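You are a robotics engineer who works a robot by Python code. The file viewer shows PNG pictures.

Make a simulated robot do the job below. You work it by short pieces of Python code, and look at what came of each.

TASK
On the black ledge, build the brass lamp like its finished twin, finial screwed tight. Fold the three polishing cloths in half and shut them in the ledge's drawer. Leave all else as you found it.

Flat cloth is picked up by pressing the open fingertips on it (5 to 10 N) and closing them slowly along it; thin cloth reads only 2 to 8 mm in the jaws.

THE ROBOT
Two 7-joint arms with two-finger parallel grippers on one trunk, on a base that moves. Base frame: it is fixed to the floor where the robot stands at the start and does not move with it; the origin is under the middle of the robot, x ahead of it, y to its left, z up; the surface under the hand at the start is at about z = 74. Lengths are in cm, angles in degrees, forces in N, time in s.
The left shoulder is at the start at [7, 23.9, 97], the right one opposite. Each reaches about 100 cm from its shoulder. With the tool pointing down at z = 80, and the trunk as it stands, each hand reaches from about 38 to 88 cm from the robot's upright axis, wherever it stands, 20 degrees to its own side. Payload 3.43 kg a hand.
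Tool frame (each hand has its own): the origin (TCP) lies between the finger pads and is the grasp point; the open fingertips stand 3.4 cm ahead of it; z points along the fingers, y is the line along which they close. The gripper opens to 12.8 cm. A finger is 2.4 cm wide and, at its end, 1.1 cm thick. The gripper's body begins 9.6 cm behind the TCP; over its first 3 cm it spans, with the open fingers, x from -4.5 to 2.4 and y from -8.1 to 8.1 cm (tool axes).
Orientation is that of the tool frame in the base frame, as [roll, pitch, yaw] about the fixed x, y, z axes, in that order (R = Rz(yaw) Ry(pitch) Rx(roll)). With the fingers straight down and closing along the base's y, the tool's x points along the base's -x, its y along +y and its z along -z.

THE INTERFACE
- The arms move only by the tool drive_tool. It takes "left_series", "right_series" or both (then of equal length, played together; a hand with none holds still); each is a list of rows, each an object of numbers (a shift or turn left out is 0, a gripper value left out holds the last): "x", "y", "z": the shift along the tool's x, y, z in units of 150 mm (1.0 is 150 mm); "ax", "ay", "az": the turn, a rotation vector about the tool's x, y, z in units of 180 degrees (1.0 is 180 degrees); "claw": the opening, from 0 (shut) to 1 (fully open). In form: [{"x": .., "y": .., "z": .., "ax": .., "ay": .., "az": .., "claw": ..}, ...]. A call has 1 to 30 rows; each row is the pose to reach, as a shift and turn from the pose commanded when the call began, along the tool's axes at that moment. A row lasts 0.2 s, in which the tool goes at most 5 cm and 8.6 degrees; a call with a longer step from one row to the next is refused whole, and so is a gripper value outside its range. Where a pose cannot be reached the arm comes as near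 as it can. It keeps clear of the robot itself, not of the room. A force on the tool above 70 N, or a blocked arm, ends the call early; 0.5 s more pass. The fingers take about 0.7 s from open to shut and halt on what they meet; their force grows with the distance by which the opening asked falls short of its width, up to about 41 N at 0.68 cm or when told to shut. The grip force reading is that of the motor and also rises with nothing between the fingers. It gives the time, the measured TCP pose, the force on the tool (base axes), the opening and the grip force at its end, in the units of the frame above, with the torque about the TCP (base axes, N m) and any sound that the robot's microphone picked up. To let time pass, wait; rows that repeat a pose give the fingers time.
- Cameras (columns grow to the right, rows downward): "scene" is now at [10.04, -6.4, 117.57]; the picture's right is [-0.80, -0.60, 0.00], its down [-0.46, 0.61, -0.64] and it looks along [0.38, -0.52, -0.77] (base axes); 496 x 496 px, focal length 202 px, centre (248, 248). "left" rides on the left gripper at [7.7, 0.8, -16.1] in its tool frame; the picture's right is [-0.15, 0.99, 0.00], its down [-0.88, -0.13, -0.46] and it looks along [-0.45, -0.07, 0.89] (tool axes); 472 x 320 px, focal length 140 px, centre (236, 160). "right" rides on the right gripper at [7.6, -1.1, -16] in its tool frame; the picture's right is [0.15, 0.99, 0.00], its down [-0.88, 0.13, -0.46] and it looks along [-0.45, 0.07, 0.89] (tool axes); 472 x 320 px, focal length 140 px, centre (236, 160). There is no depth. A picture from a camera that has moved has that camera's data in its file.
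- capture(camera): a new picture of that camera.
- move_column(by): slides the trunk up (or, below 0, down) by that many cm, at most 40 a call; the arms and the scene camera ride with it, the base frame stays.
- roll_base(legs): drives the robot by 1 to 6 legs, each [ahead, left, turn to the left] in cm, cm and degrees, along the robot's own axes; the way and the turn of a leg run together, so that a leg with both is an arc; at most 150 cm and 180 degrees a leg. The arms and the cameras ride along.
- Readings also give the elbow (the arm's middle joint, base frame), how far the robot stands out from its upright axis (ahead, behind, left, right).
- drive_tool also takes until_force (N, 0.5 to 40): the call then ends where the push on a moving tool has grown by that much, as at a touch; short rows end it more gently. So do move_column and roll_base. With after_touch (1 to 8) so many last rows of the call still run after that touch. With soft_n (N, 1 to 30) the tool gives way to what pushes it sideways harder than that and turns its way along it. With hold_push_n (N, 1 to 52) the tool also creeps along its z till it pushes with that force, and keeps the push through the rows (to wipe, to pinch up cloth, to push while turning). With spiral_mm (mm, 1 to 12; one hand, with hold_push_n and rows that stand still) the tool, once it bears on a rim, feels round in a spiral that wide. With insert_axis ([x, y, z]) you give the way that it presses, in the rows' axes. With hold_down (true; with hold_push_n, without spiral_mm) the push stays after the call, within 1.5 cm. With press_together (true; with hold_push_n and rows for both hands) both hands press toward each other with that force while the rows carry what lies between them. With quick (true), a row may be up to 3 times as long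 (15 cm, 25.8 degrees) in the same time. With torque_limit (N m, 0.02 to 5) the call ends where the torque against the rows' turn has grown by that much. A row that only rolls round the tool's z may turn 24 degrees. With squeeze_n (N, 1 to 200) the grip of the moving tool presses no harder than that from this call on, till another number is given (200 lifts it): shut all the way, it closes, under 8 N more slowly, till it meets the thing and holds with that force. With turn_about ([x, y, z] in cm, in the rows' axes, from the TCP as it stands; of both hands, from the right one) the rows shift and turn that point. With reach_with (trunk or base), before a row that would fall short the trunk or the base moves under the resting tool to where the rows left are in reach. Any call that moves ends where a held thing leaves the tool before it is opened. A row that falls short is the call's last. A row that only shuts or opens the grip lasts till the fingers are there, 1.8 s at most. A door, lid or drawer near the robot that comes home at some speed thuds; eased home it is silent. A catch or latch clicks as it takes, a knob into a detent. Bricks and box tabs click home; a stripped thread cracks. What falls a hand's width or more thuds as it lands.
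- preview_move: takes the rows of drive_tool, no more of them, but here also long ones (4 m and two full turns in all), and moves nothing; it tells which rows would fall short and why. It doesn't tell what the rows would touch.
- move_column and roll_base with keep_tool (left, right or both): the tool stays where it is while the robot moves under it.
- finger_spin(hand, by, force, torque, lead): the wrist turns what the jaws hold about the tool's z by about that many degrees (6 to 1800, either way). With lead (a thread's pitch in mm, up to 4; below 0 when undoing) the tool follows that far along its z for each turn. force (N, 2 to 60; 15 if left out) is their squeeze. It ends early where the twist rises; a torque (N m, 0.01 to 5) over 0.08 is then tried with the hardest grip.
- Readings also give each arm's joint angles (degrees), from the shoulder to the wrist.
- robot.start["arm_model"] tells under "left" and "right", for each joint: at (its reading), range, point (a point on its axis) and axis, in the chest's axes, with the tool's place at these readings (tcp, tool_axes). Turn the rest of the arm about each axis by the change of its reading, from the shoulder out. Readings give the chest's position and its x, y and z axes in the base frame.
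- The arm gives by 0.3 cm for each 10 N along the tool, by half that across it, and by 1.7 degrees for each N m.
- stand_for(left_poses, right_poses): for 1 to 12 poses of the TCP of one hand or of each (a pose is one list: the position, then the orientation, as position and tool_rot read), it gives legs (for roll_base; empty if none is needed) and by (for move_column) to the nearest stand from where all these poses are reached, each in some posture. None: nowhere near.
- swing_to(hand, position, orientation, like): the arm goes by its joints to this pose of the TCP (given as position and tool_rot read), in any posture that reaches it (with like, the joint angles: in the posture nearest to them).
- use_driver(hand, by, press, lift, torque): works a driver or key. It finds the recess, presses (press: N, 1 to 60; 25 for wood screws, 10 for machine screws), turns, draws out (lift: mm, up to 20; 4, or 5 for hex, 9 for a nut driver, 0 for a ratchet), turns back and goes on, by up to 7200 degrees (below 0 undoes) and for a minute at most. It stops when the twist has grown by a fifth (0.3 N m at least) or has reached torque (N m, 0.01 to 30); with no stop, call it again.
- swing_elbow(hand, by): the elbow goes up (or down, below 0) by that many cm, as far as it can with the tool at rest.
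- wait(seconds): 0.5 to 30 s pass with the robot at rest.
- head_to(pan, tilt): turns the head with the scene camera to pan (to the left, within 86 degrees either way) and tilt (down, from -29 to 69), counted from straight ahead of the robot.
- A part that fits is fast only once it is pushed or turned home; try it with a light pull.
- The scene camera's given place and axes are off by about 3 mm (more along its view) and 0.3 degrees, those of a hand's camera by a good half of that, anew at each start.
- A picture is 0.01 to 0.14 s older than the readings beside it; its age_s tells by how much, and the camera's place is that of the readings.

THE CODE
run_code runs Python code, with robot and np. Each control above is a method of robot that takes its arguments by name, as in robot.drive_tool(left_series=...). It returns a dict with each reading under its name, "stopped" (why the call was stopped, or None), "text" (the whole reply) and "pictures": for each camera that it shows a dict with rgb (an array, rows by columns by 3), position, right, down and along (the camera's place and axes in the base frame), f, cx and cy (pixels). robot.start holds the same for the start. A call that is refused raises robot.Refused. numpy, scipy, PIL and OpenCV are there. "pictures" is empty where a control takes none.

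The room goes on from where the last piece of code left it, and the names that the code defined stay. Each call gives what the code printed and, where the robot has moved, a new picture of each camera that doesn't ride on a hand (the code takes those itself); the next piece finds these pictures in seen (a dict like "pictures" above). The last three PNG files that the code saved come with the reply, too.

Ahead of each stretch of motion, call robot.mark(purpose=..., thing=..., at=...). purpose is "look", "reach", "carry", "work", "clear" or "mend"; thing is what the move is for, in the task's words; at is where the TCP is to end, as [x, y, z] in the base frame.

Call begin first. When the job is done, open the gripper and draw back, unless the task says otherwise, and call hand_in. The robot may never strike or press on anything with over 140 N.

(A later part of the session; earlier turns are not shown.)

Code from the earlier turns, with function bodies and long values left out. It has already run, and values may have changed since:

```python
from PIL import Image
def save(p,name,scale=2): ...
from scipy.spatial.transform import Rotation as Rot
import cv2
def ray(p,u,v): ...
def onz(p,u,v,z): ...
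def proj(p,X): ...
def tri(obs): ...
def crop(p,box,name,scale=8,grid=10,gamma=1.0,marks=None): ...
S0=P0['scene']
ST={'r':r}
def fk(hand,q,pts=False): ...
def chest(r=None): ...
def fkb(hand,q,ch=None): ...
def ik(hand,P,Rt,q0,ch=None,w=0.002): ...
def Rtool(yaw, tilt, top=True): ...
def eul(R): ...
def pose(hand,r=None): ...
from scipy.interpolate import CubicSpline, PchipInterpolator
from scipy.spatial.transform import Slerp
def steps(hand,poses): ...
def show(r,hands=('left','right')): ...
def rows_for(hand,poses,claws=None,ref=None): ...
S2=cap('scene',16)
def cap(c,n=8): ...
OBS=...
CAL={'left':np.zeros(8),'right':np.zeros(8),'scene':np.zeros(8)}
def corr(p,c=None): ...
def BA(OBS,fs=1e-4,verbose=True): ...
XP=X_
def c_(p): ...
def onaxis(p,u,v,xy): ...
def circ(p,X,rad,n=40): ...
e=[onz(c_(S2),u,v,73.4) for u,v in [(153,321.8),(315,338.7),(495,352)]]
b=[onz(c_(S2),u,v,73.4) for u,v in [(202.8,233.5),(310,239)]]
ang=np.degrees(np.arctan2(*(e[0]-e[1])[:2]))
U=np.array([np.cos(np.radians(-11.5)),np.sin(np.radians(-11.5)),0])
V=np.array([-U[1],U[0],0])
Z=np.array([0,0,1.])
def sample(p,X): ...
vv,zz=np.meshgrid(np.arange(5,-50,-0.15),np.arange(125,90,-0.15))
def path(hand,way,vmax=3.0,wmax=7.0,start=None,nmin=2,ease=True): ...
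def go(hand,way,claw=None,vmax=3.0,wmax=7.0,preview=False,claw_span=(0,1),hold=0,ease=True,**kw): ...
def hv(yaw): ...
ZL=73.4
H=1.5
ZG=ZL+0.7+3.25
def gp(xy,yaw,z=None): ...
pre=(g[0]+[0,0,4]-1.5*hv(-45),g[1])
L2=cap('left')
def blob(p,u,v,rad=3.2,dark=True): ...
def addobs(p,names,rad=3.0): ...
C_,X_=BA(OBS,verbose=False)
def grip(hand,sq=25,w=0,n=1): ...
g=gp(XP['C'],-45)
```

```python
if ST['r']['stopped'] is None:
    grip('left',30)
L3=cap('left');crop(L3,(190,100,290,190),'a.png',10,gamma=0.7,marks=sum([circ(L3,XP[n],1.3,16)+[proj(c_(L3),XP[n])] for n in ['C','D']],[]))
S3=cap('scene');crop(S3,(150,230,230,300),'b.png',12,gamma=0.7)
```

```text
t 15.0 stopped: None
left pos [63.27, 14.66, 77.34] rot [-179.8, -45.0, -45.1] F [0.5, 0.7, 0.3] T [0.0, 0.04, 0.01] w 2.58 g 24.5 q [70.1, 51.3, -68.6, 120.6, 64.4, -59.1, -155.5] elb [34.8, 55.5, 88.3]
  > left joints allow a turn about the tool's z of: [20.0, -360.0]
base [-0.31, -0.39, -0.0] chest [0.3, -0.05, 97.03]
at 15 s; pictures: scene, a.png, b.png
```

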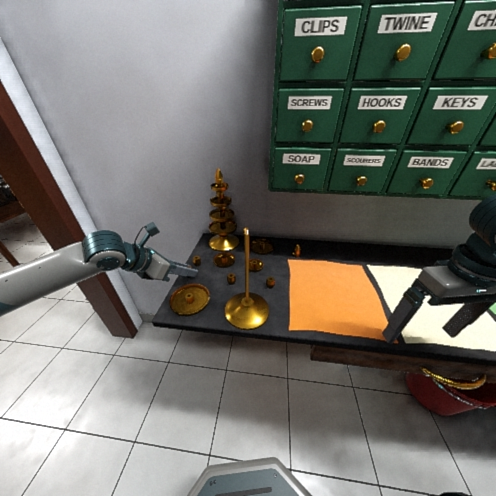

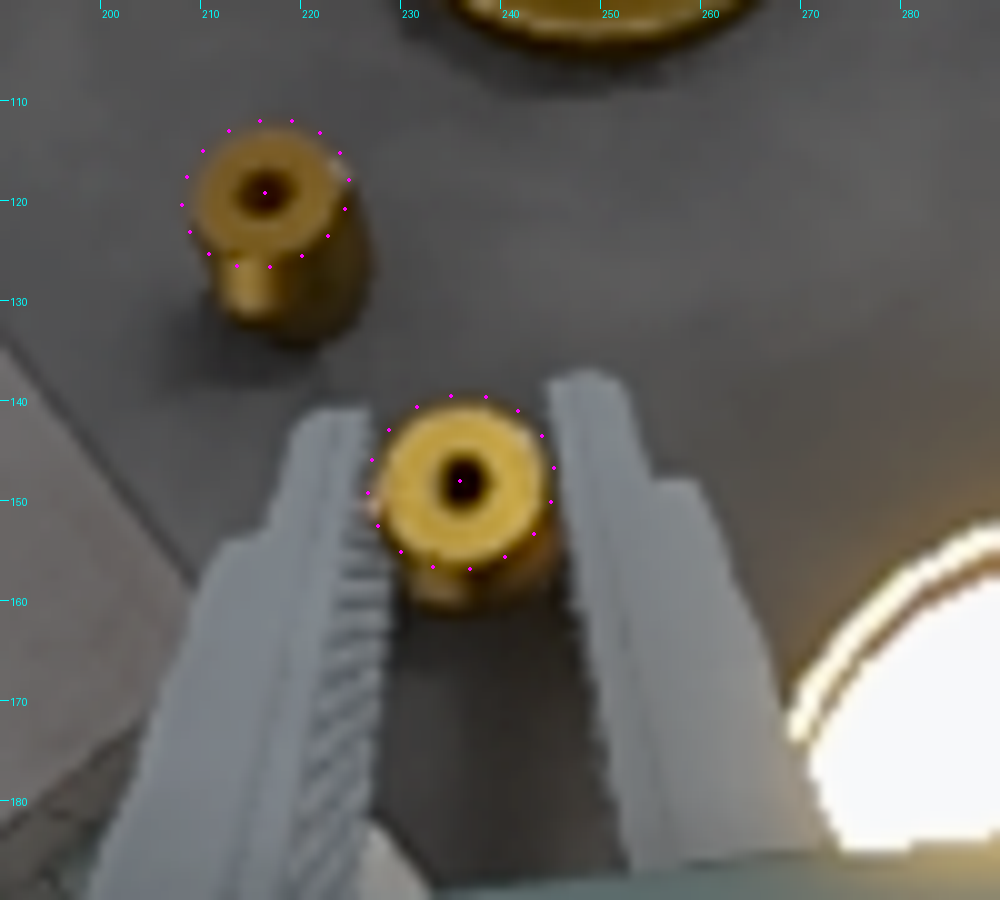

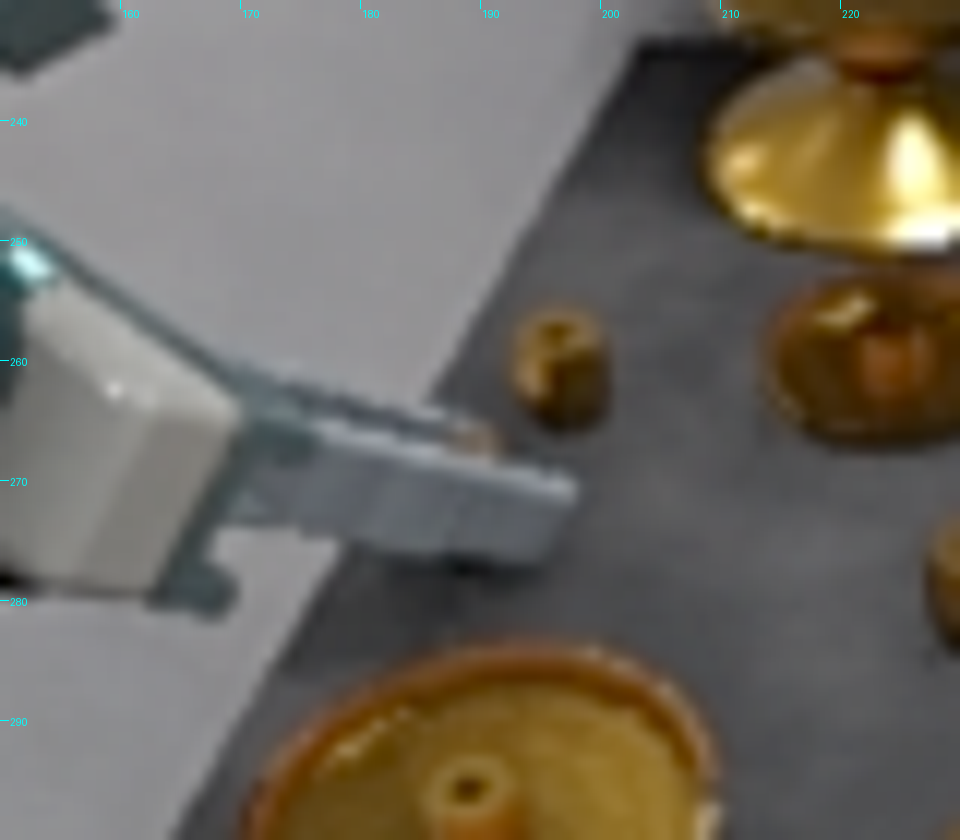

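```python
def inhand(hand,p,uv,ztop):
    X=onz(c_(p),*uv,ztop);P,R=pose(hand,p['r']);return R.T@(X-P),R.T@Z
uvh=blob(L3,236.3,148.2,4);print(uvh)
ih,iax=inhand('left',L3,uvh,76.33);print(ih,iax)
ROD=np.array([48.96,-3.78,98.93])
Rp=Rtool(-45,45)
def tcp_for(top,R=None):
    R=Rp if R is None else R
    return np.array(top)-R@ih
stage=tcp_for(ROD+[0,0,1.5+3]-3*hv(-45))
P,R=pose('left')
way=[(P+[-0.5,-0.5,6],Rp),(np.r_[P[:2]+(stage-P)[:2]*0.55,99],Rp),(stage,Rp)]
robot.mark(purpose="carry",thing="first spacer onto the lamp's rod",at=tcp_for([ROD[0],ROD[1],79.6]).tolist())
go('left',way,vmax=3.0)
L4=cap('left');S4=cap('scene')
def rodmarks(p,xy=None,z0=77,z1=None):
    xy=ROD[:2] if xy is None else xy
    return [proj(c_(p),[xy[0],xy[1],z]) for z in np.linspace(z0,z1 or ROD[2],12)]
crop(L4,(200,100,280,180),'a.png',13,gamma=0.7,marks=rodmarks(L4)+circ(L4,ROD,0.35,10))
crop(S4,(205,185,285,265),'b.png',12,gamma=0.8,marks=rodmarks(S4))
print(blob(L4,*uvh,4))
```

```text
(np.float64(236.3468380385926), np.float64(148.33128963485015))
[0.32 0.02 1.75] [ 0.71 -0.   -0.71]
t 17.0 stopped: stopped in row 8 (left hand): the held thing left the tool; the commanded pose is now the measured one
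left pos [60.26, 11.96, 90.37] rot [179.8, -45.1, -44.7] F [0.3, 0.5, 0.3] T [-0.04, 0.07, -0.05] w 0.0 g 0.0 q [84.5, 47.9, -64.4, 124.2, 75.6, -70.9, -147.9] elb [37.9, 53.8, 95.4]
  > left joints allow a turn about the tool's z of: [20.0, -330.0]
  > stopped in row 8 (left hand): the held thing left the tool; the commanded pose is now the measured one
base [-0.31, -0.39, -0.0] chest [0.34, 0.01, 96.93]
(np.float64(236.18855120462368), np.float64(151.95171764400285))
at 17 s; pictures: scene, a.png, b.png
```

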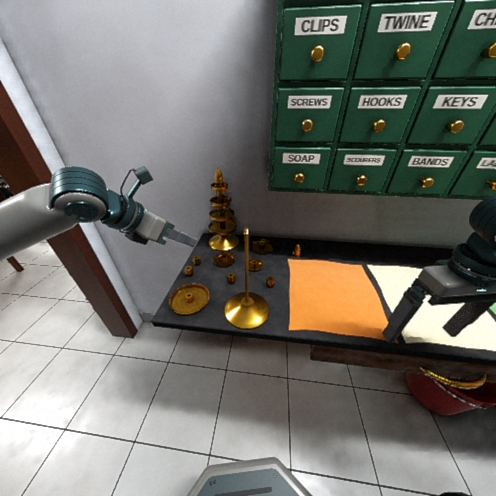

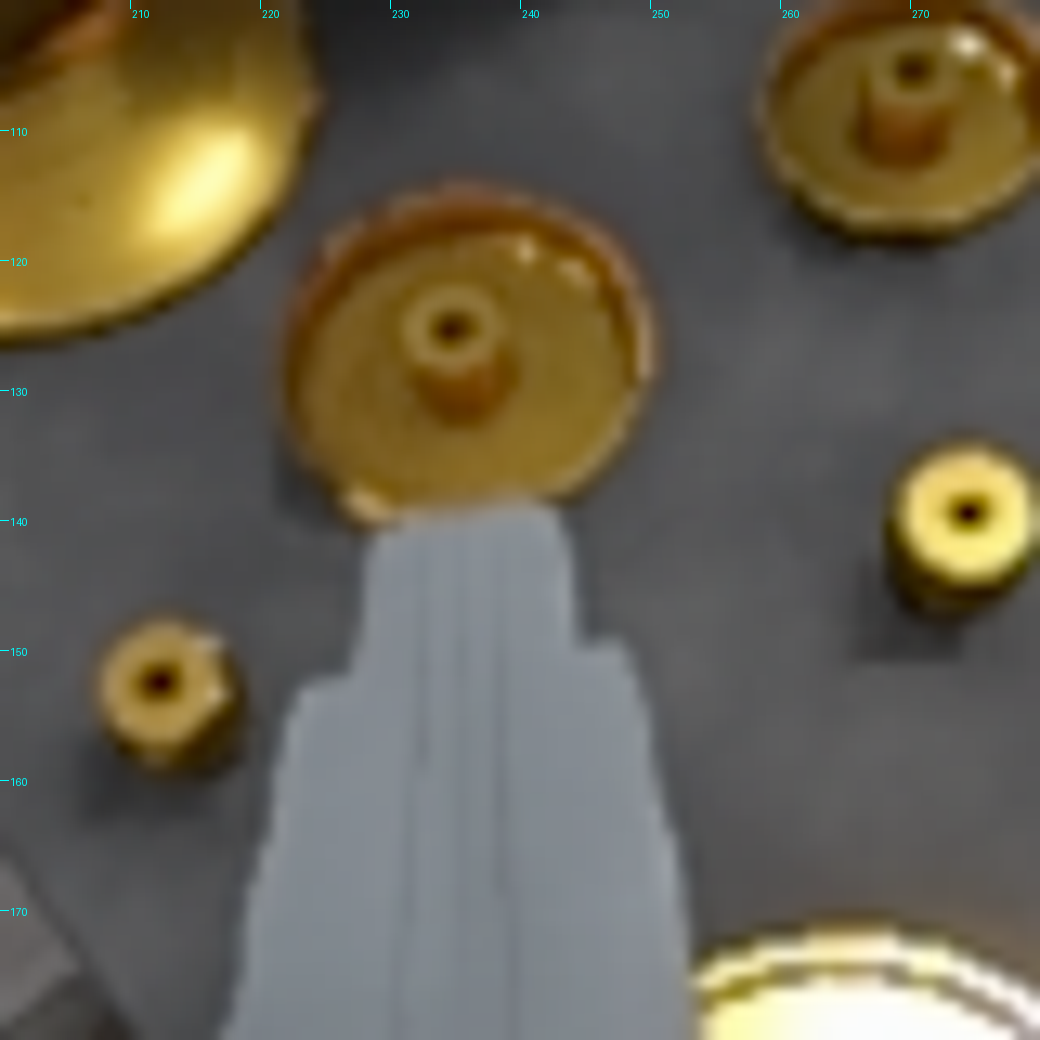

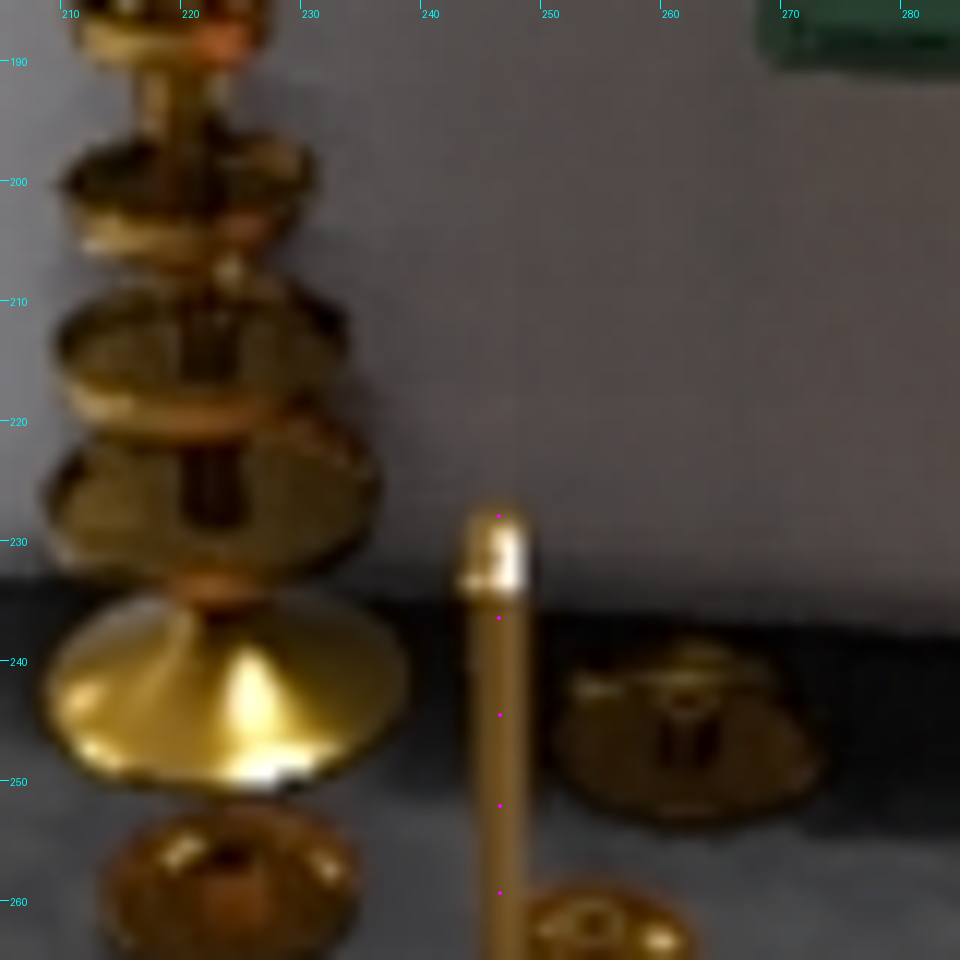

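```python
crop(S4,(165,240,225,300),'a.png',16,gamma=0.7,marks=[proj(c_(S4),XP[n]) for n in 'CD'])
crop(L4,(150,90,330,220),'b.png',7,gamma=0.7,marks=[proj(c_(L4),XP[n]) for n in 'BCD'])
crop(L2,(285,55,365,125),'c.png',14,gamma=0.5)
print(ST['r']['text'])
```

```text
time: 17.0
left_position: [60.26, 11.96, 90.37]
left_tool_rot: [179.8, -45.1, -44.7]
left_contact_force: [0.3, 0.5, 0.3]
left_wrist_torque: [-0.04, 0.07, -0.05]
left_width: 0.0
left_grip_force: 0.0
left_joint angles: [84.5, 47.9, -64.4, 124.2, 75.6, -70.9, -147.9]
left_elbow: [37.9, 53.8, 95.4]
right_position: [34.83, -38.94, 83.06]
right_tool_rot: [179.9, -0.1, 180.0]
right_contact_force: [-0.2, 0.1, -0.2]
right_wrist_torque: [-0.01, -0.04, 0.0]
right_width: 12.79
right_grip_force: 0.1
right_joint angles: [53.5, 74.9, -25.8, 141.0, -72.8, 114.6, -115.3]
right_elbow: [18.8, -64.9, 91.9]
left joints allow a turn about the tool's z of: [20.0, -330.0]
trunk travel left (down, up): [-45.0, 49.0]
robot x, y, heading: [-0.31, -0.39, -0.0]
stands out: [63.0, 30.0, 62.0, 73.0]
chest position: [0.34, 0.01, 96.93]
chest axes: [[1.0, 0.0, -0.0036], [0.0, 1.0, -0.0001], [0.0036, 0.0001, 1.0]]
head pan, tilt: [-5.0, 35.1]
stopped in row 8 (left hand): the held thing left the tool; the commanded pose is now the measured one
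at 17 s; pictures: a.png, b.png, c.png
```

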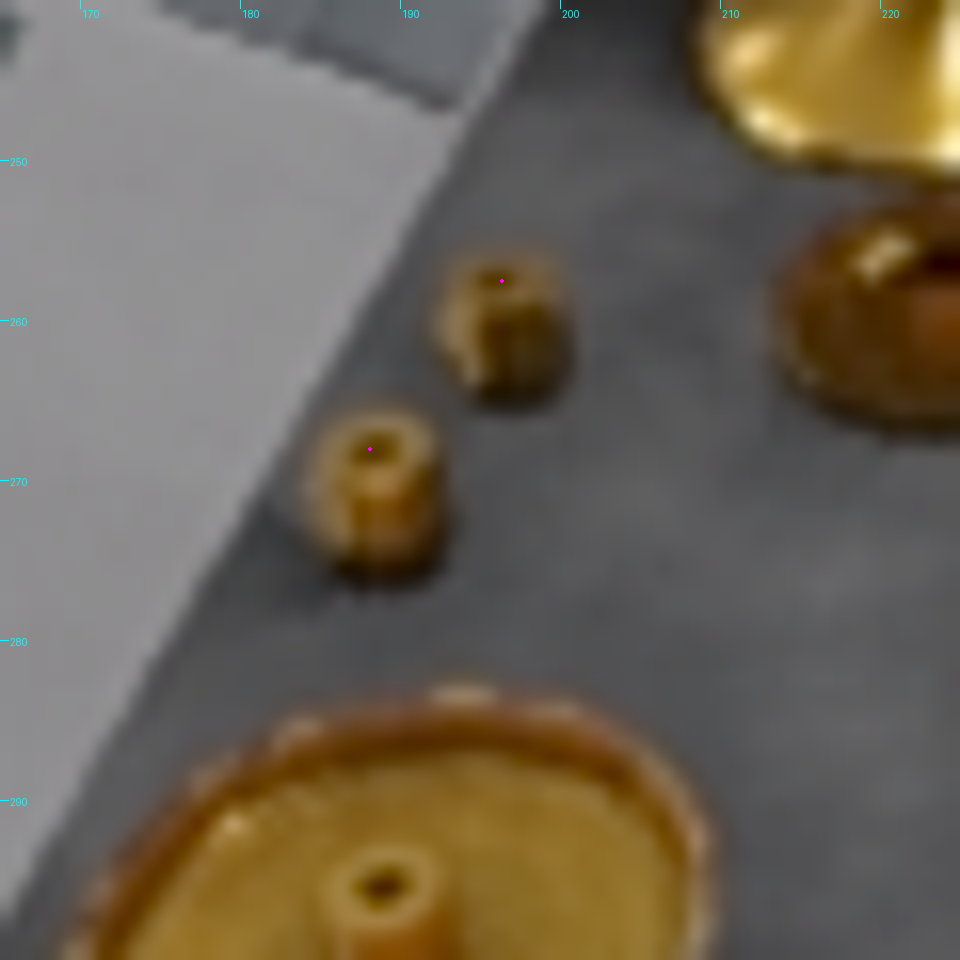

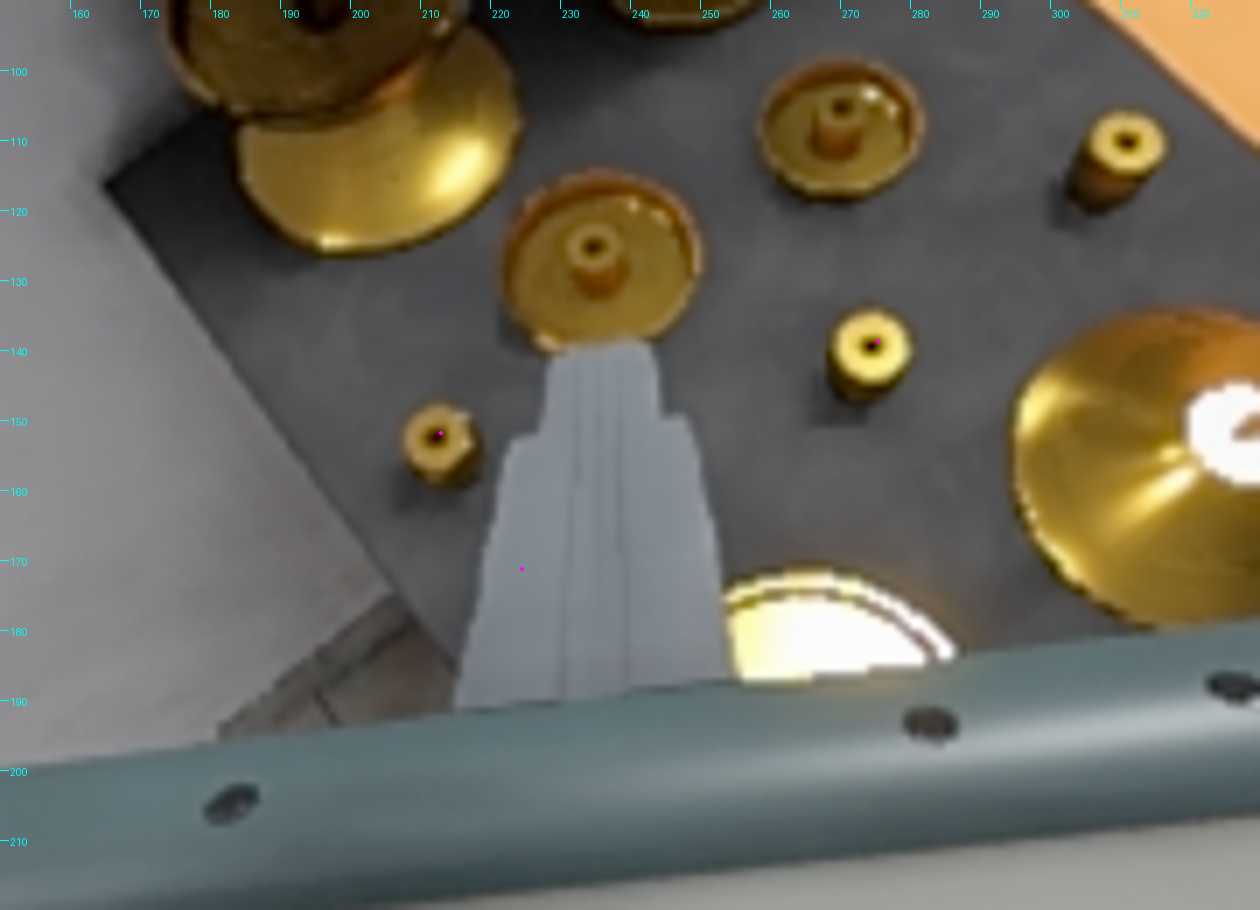

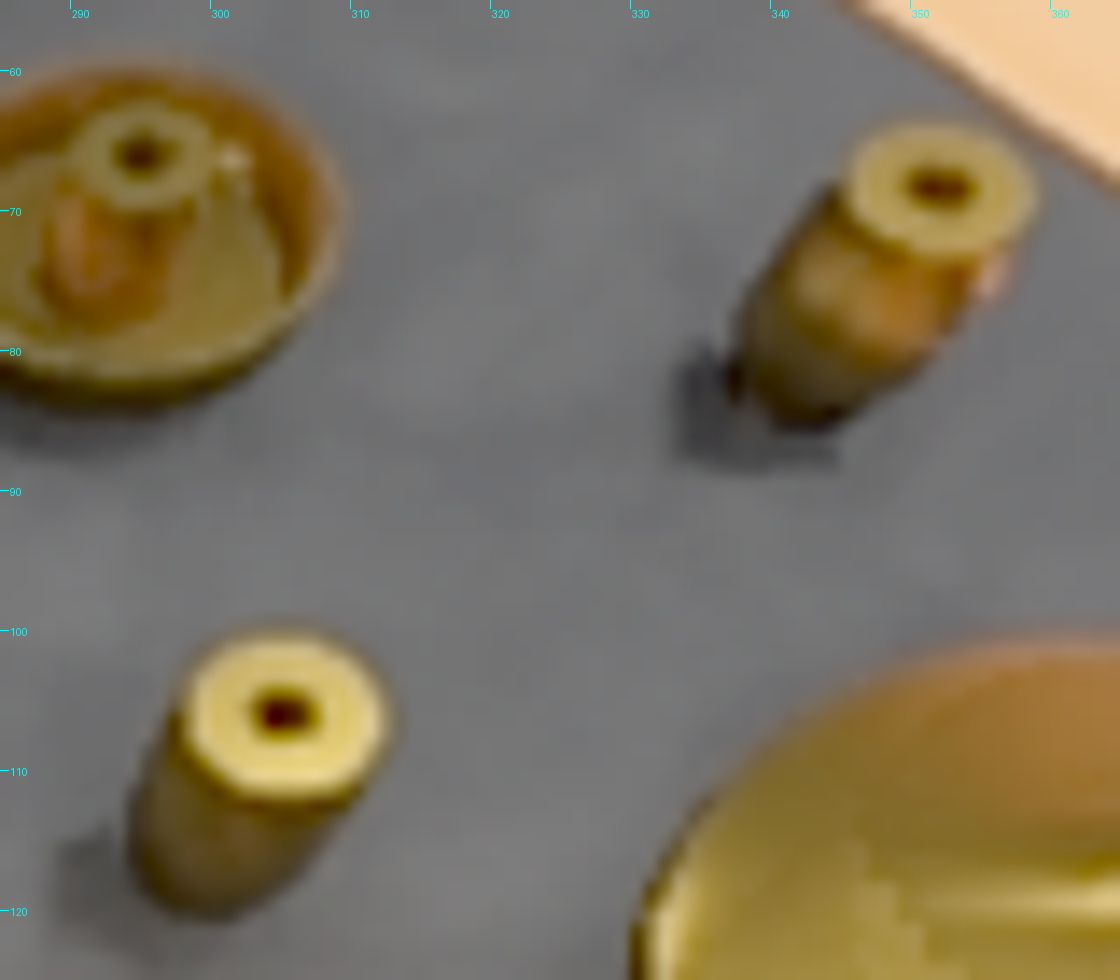

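```python
def fingerpts(P,R,w,side):
    o=[]
    for y in (w/2,w/2+1.1):
        for x,z in [(-1.2,3.4),(1.2,3.4),(-1.2,0),(1.2,0)]: o.append(P+R@np.array([x,side*y,z]))
    return o
P3,R3=pose('left',L3['r'])
m=[proj(c_(S3),x) for x in fingerpts(P3,R3,2.58,1)]
crop(S3,(165,250,205,290),'a.png',25,gamma=0.7,marks=m+circ(S3,[*XP['C'][:2],73.4],1.15,16))
crop(S2,(165,250,205,290),'b.png',25,gamma=0.7,marks=circ(S2,[*XP['C'][:2],73.4],1.15,16)+circ(S2,XP['C'],1.15,16))
m=[proj(c_(L2),x) for s_ in (1,-1) for x in fingerpts(*pose('left',L2['r']),4.96,s_)]
crop(L2,(195,125,285,195),'c.png',12,gamma=0.7,marks=m)
```

```text
at 17 s; pictures: a.png, b.png, c.png
```

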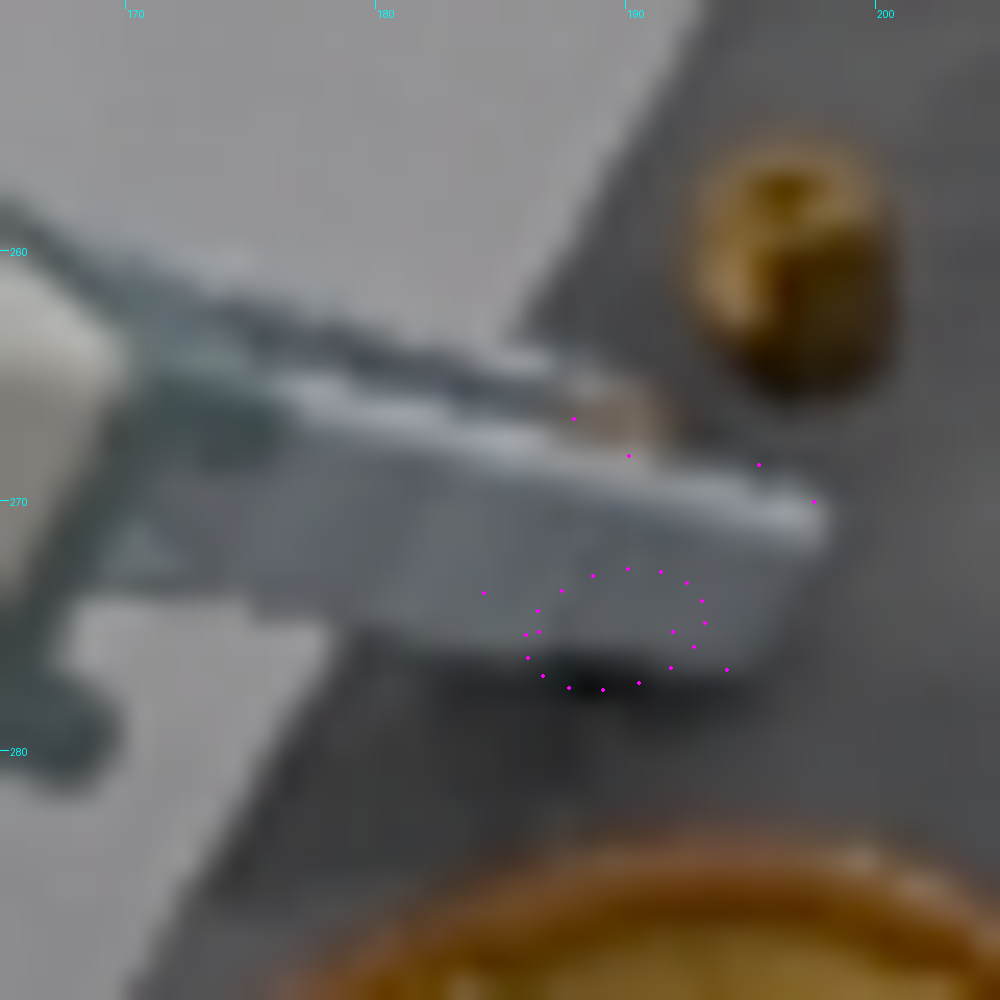

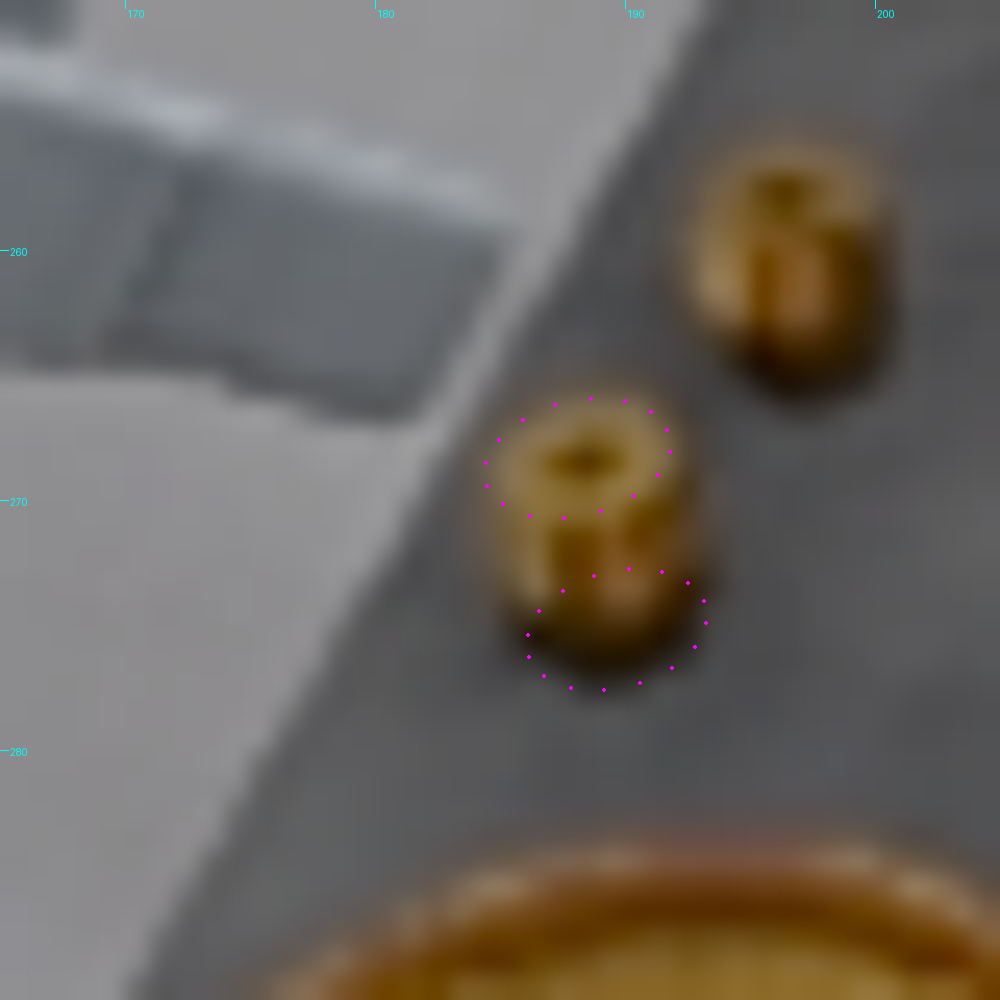

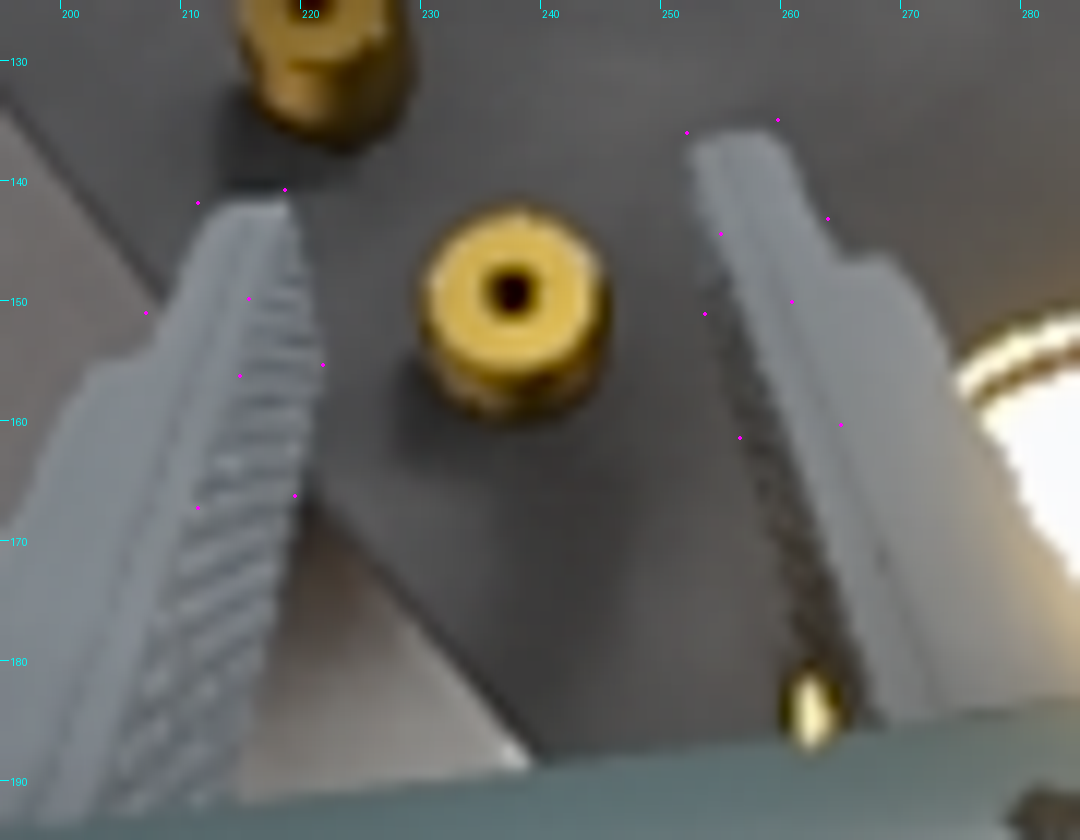

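```python
ZG=ZL+0.4+3.25
g=gp(XP['C']+[0,-0.15,0],-45)
robot.mark(purpose="mend",thing="first spacer, which slipped out",at=g[0].tolist())
go('left',[(g[0]+[0,0,4.3]-1.0*hv(-45),g[1])],claw=5,claw_span=(0,0.6),squeeze_n=200)
L5=cap('left');crop(L5,(200,110,280,180),'a.png',12,gamma=0.7,marks=sum([circ(L5,XP[n],1.3,16)+[proj(c_(L5),XP[n])] for n in ['C','D']],[]))
for n in 'BCD':
    uv=blob(L5,*proj(c_(L5),XP[n]),3);print(n,onz(c_(L5),*uv,76.33),XP[n])
```

```text
t 18.9 stopped: None
left pos [62.56, 15.29, 81.25] rot [179.7, -44.9, -44.7] F [0.2, 0.3, 0.2] T [-0.02, 0.06, -0.03] w 4.99 g 0.1 q [74.2, 52.4, -67.3, 121.9, 69.3, -61.8, -155.2] elb [34.8, 56.1, 90.4]
  > left joints allow a turn about the tool's z of: [20.0, -360.0]
base [-0.31, -0.39, -0.0] chest [0.3, -0.05, 96.93]
B [59.78  0.07 76.33] [59.81  0.06 76.32]
C [64.29 13.58 76.33] [64.34 13.62 76.38]
D [69.67 11.73 76.33] [69.8  11.68 76.19]
at 19 s; pictures: scene, a.png
```

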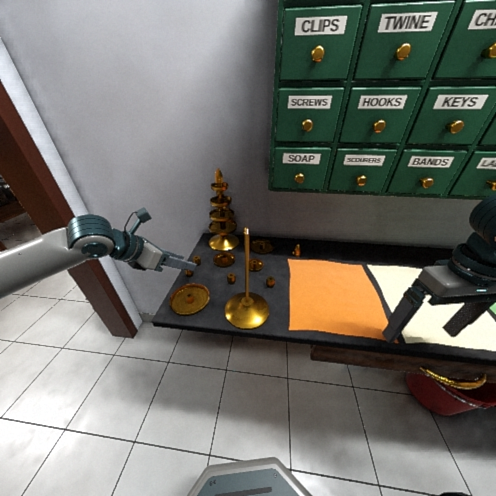

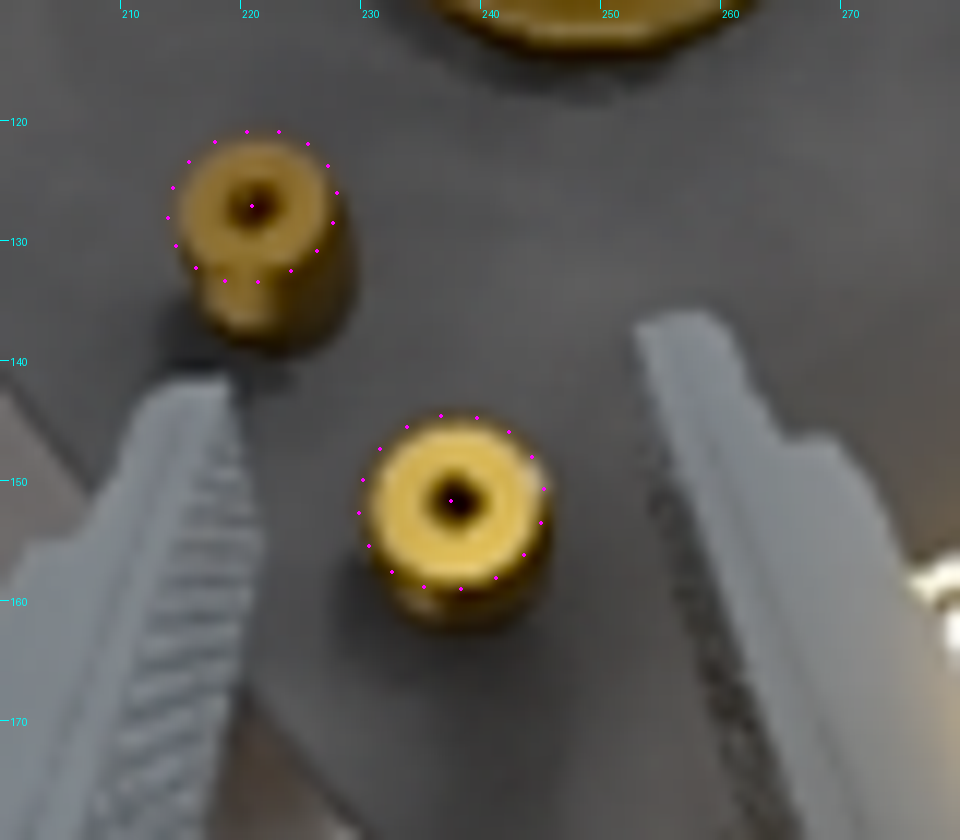

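```python
XP['C'][:2]=[64.29,13.58]
g=gp(XP['C'],-45)
go('left',[g],vmax=1.5,until_force=6)
grip('left',200)
L6=cap('left')
uvh=blob(L6,236.3,146,4);print(uvh)
ih,iax=inhand('left',L6,uvh,76.33);print(ih,iax)
P,R=pose('left')
go('left',[(P+[0,0,1.5],Rp)],claw=None,vmax=0.5,until_force=10,hold=2)
L7=cap('left');print(blob(L7,*uvh,4))
crop(L6,(200,110,280,180),'a.png',10,gamma=0.7);crop(L7,(200,110,280,180),'b.png',10,gamma=0.7)
```

```text
t 21.1 stopped: None
left pos [63.18, 14.6, 77.18] rot [-179.9, -45.3, -45.0] F [-1.0, 0.9, 1.7] T [-0.08, 0.04, -0.07] w 5.02 g 0.2 q [70.1, 51.5, -69.0, 120.8, 64.1, -58.6, -155.1] elb [34.7, 55.6, 88.2]
  > left joints allow a turn about the tool's z of: [20.0, -360.0]
base [-0.31, -0.39, -0.0] chest [0.29, -0.05, 96.94]
t 21.7 stopped: None
left pos [63.16, 14.59, 77.19] rot [179.9, -45.3, -44.9] F [-2.0, -0.9, 2.4] T [-0.03, -0.05, 0.01] w 2.44 g 40.7 q [70.1, 51.5, -69.0, 120.7, 64.4, -58.4, -155.4] elb [34.7, 55.6, 88.2]
  > left joints allow a turn about the tool's z of: [20.0, -360.0]
base [-0.31, -0.39, -0.0] chest [0.24, -0.07, 96.94]
(np.float64(236.18369765604425), np.float64(147.88556755333158))
[0.43 0.02 1.66] [ 0.71  0.   -0.7 ]
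t 23.3 stopped: None
left pos [63.24, 14.59, 78.54] rot [-179.6, -44.8, -45.3] F [0.5, 0.6, -0.6] T [-0.03, 0.11, -0.12] w 2.44 g 41.6 q [71.8, 51.2, -68.6, 120.8, 65.8, -60.2, -155.3] elb [35.1, 55.4, 89.0]
  > left joints allow a turn about the tool's z of: [20.0, -360.0]
base [-0.31, -0.39, -0.0] chest [0.31, -0.05, 96.93]
(np.float64(236.17277070063693), np.float64(147.89861995753716))
at 23 s; pictures: scene, a.png, b.png
```

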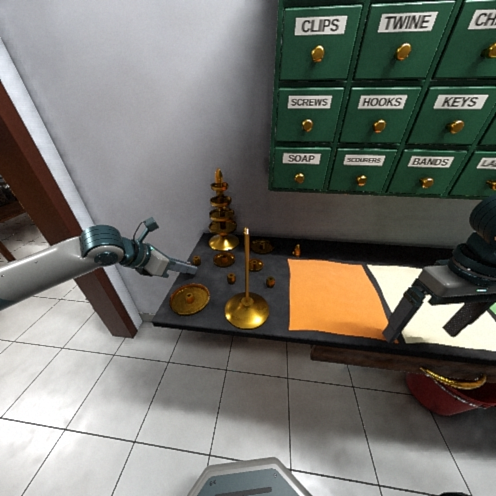

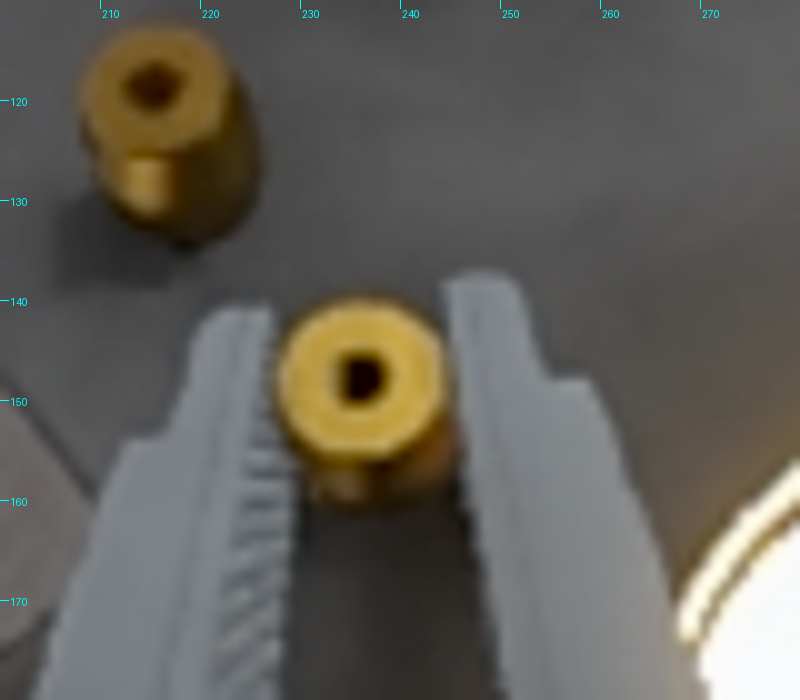

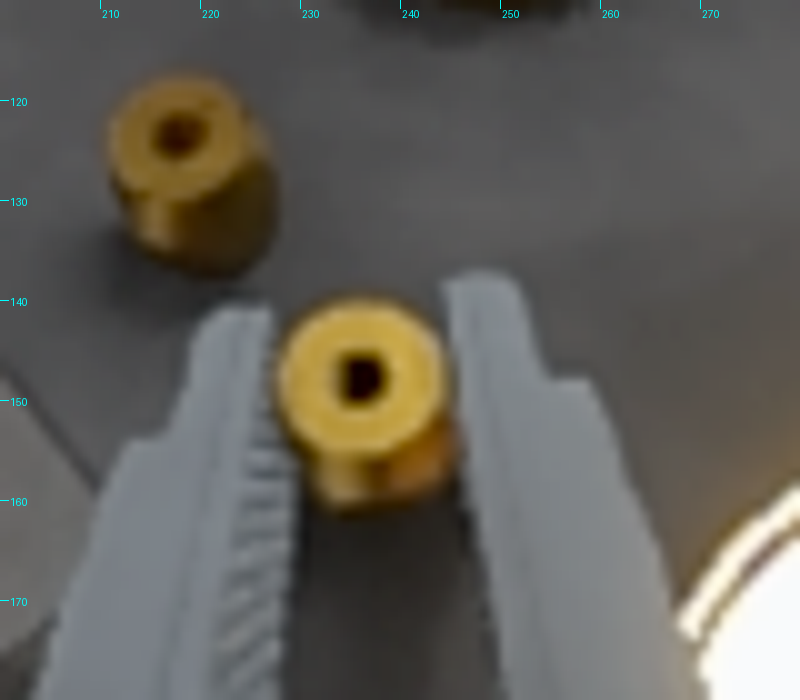

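```python
stage=tcp_for(ROD+[0,0,1.5+3]-3*hv(-45))
P,R=pose('left')
way=[(P+[-0.8,-0.8,6],Rp),(np.r_[P[:2]+(stage-P)[:2]*0.55,99],Rp),(stage,Rp)]
robot.mark(purpose="carry",thing="first spacer onto the lamp's rod",at=tcp_for([ROD[0],ROD[1],79.6]).tolist())
go('left',way,vmax=2.5)
L4=cap('left');S4=cap('scene')
crop(L4,(200,100,280,180),'a.png',13,gamma=0.7,marks=rodmarks(L4)+circ(L4,ROD,0.35,10))
crop(S4,(205,185,285,265),'b.png',12,gamma=0.8,marks=rodmarks(S4))
print(blob(L4,*uvh,4))
```

```text
t 27.2 stopped: None
left pos [45.8, -0.56, 104.28] rot [180.0, -45.0, -44.8] F [0.1, 0.0, -0.7] T [0.03, 0.08, -0.02] w 2.44 g 40.9 q [107.2, 28.1, -60.2, 132.0, 86.6, -86.6, -116.2] elb [43.9, 41.7, 110.1]
  > left joints allow a turn about the tool's z of: [50.0, -290.0]
base [-0.31, -0.39, -0.0] chest [0.29, -0.13, 96.95]
(np.float64(235.79919922348944), np.float64(149.69786459597185))
at 27 s; pictures: scene, a.png, b.png
```

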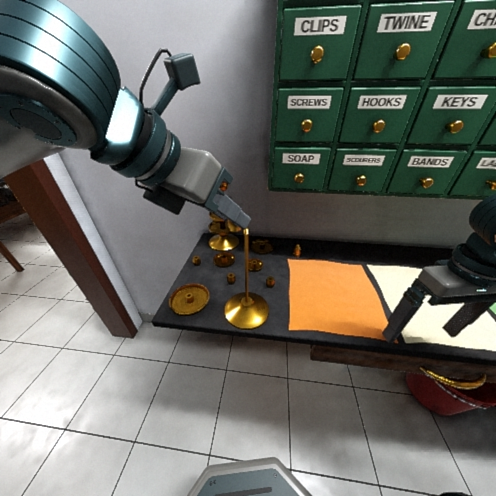

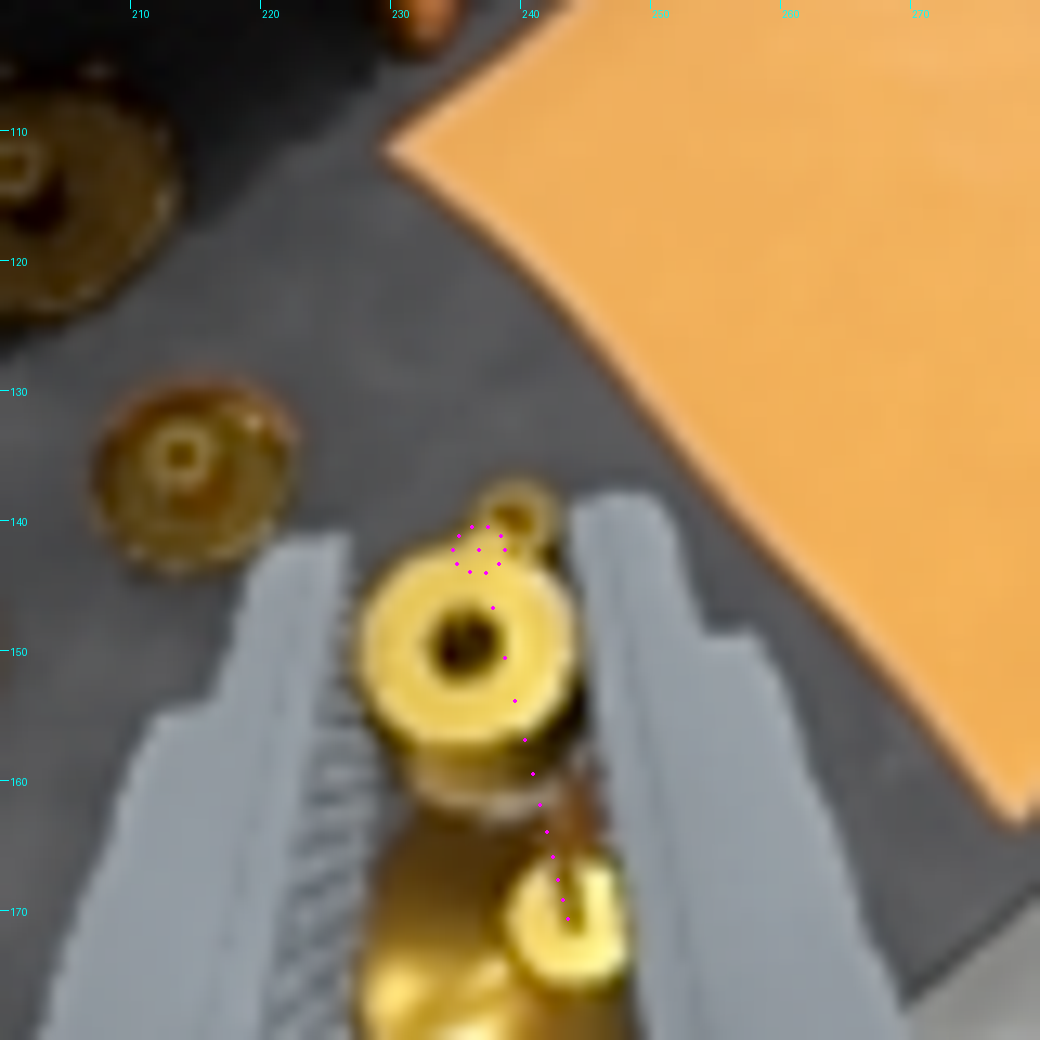

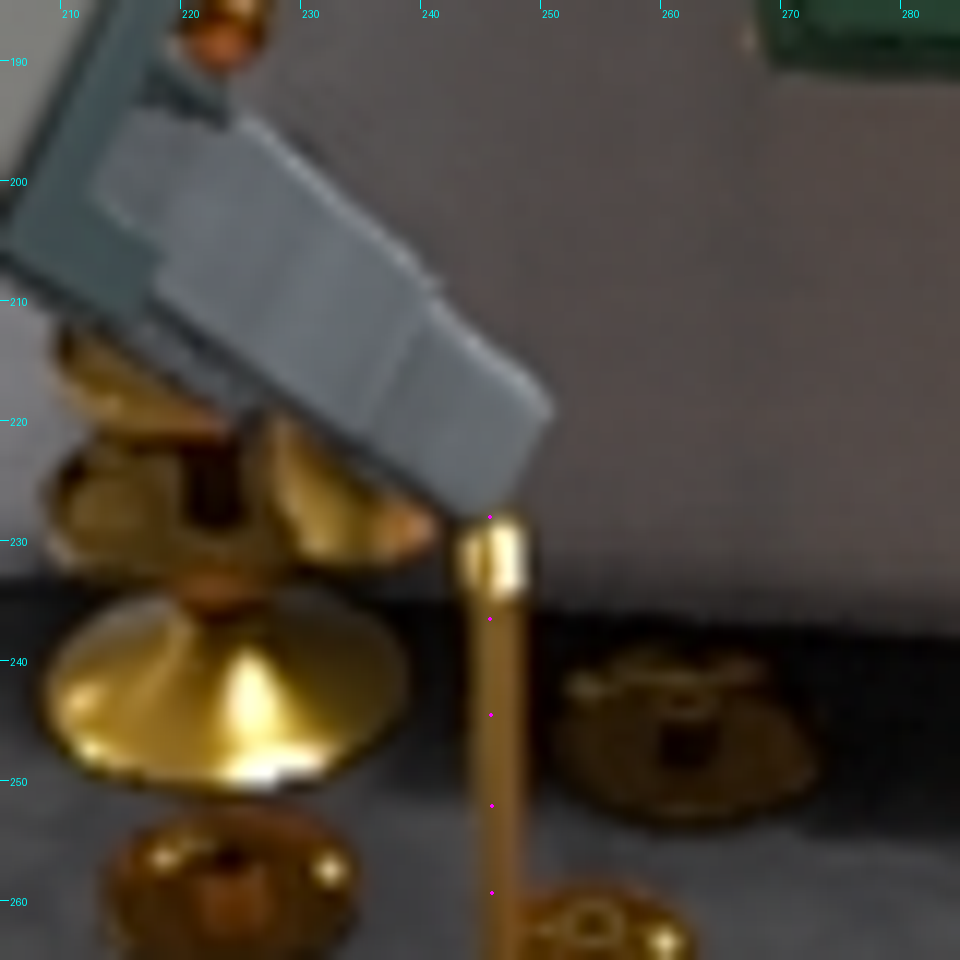

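```python
P4,R4=pose('left');top=P4+R4@ih
print(top)
m=circ(S4,top,1.15,16)+circ(S4,top-[0,0,2.95],1.15,16)+[proj(c_(S4),x) for x in fingerpts(P4,R4,2.44,1)]
crop(S4,(215,200,260,245),'a.png',22,gamma=0.8,marks=m)
def side(ps,box,name,scale=10,gamma=0.7,marks=None):
    ims=[]
    for i,p in enumerate(ps):
        crop(p,box,'/tmp/t.png',scale,gamma=gamma,marks=None if marks is None else marks[i]);ims.append(np.array(Image.open('/tmp/t.png')))
    Image.fromarray(np.hstack(ims)).save(name)
P7,R7=pose('left',L7['r']);t7=P7+R7@ih
side([L7,L4],(215,130,260,170),'b.png',16,marks=[circ(L7,t7,1.15,16)+circ(L7,t7-[0,0,2.95],1.15,16),circ(L4,top,1.15,16)+circ(L4,top-[0,0,2.95],1.15,16)])
for p in (L6,L7,L4):
    P_,R_=pose('left',p['r']);print(R_.T@(p['position']-P_),R_.T@p['along'],R_.T@p['right'],[np.round(blob(p,*uv,3.5),2) for uv in [(183,205),(283.5,193.5),(327.5,188.5),(144,209.5)]])
R1=cap('right');save(R1,'c.png',2.5)
```

```text
[ 46.84  -1.61 103.41]
[  7.67   0.97 -16.09] [-0.45 -0.07  0.89] [-0.15  0.99  0.  ] [array([183.68, 204.25]), array([282.6 , 193.39]), array([327.55, 188.49]), array([144.02, 209.24])]
[  7.67   0.99 -16.08] [-0.45 -0.07  0.89] [-0.15  0.99  0.  ] [array([183.63, 204.27]), array([282.66, 193.35]), array([327.47, 188.44]), array([144.01, 209.21])]
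[  7.74   1.07 -16.05] [-0.45 -0.07  0.89] [-0.15  0.99  0.  ] [array([181.99, 205.9 ]), array([281.3 , 194.78]), array([325.51, 189.85]), array([144.19, 210.34])]
at 27 s; pictures: t.png, b.png, c.png
```

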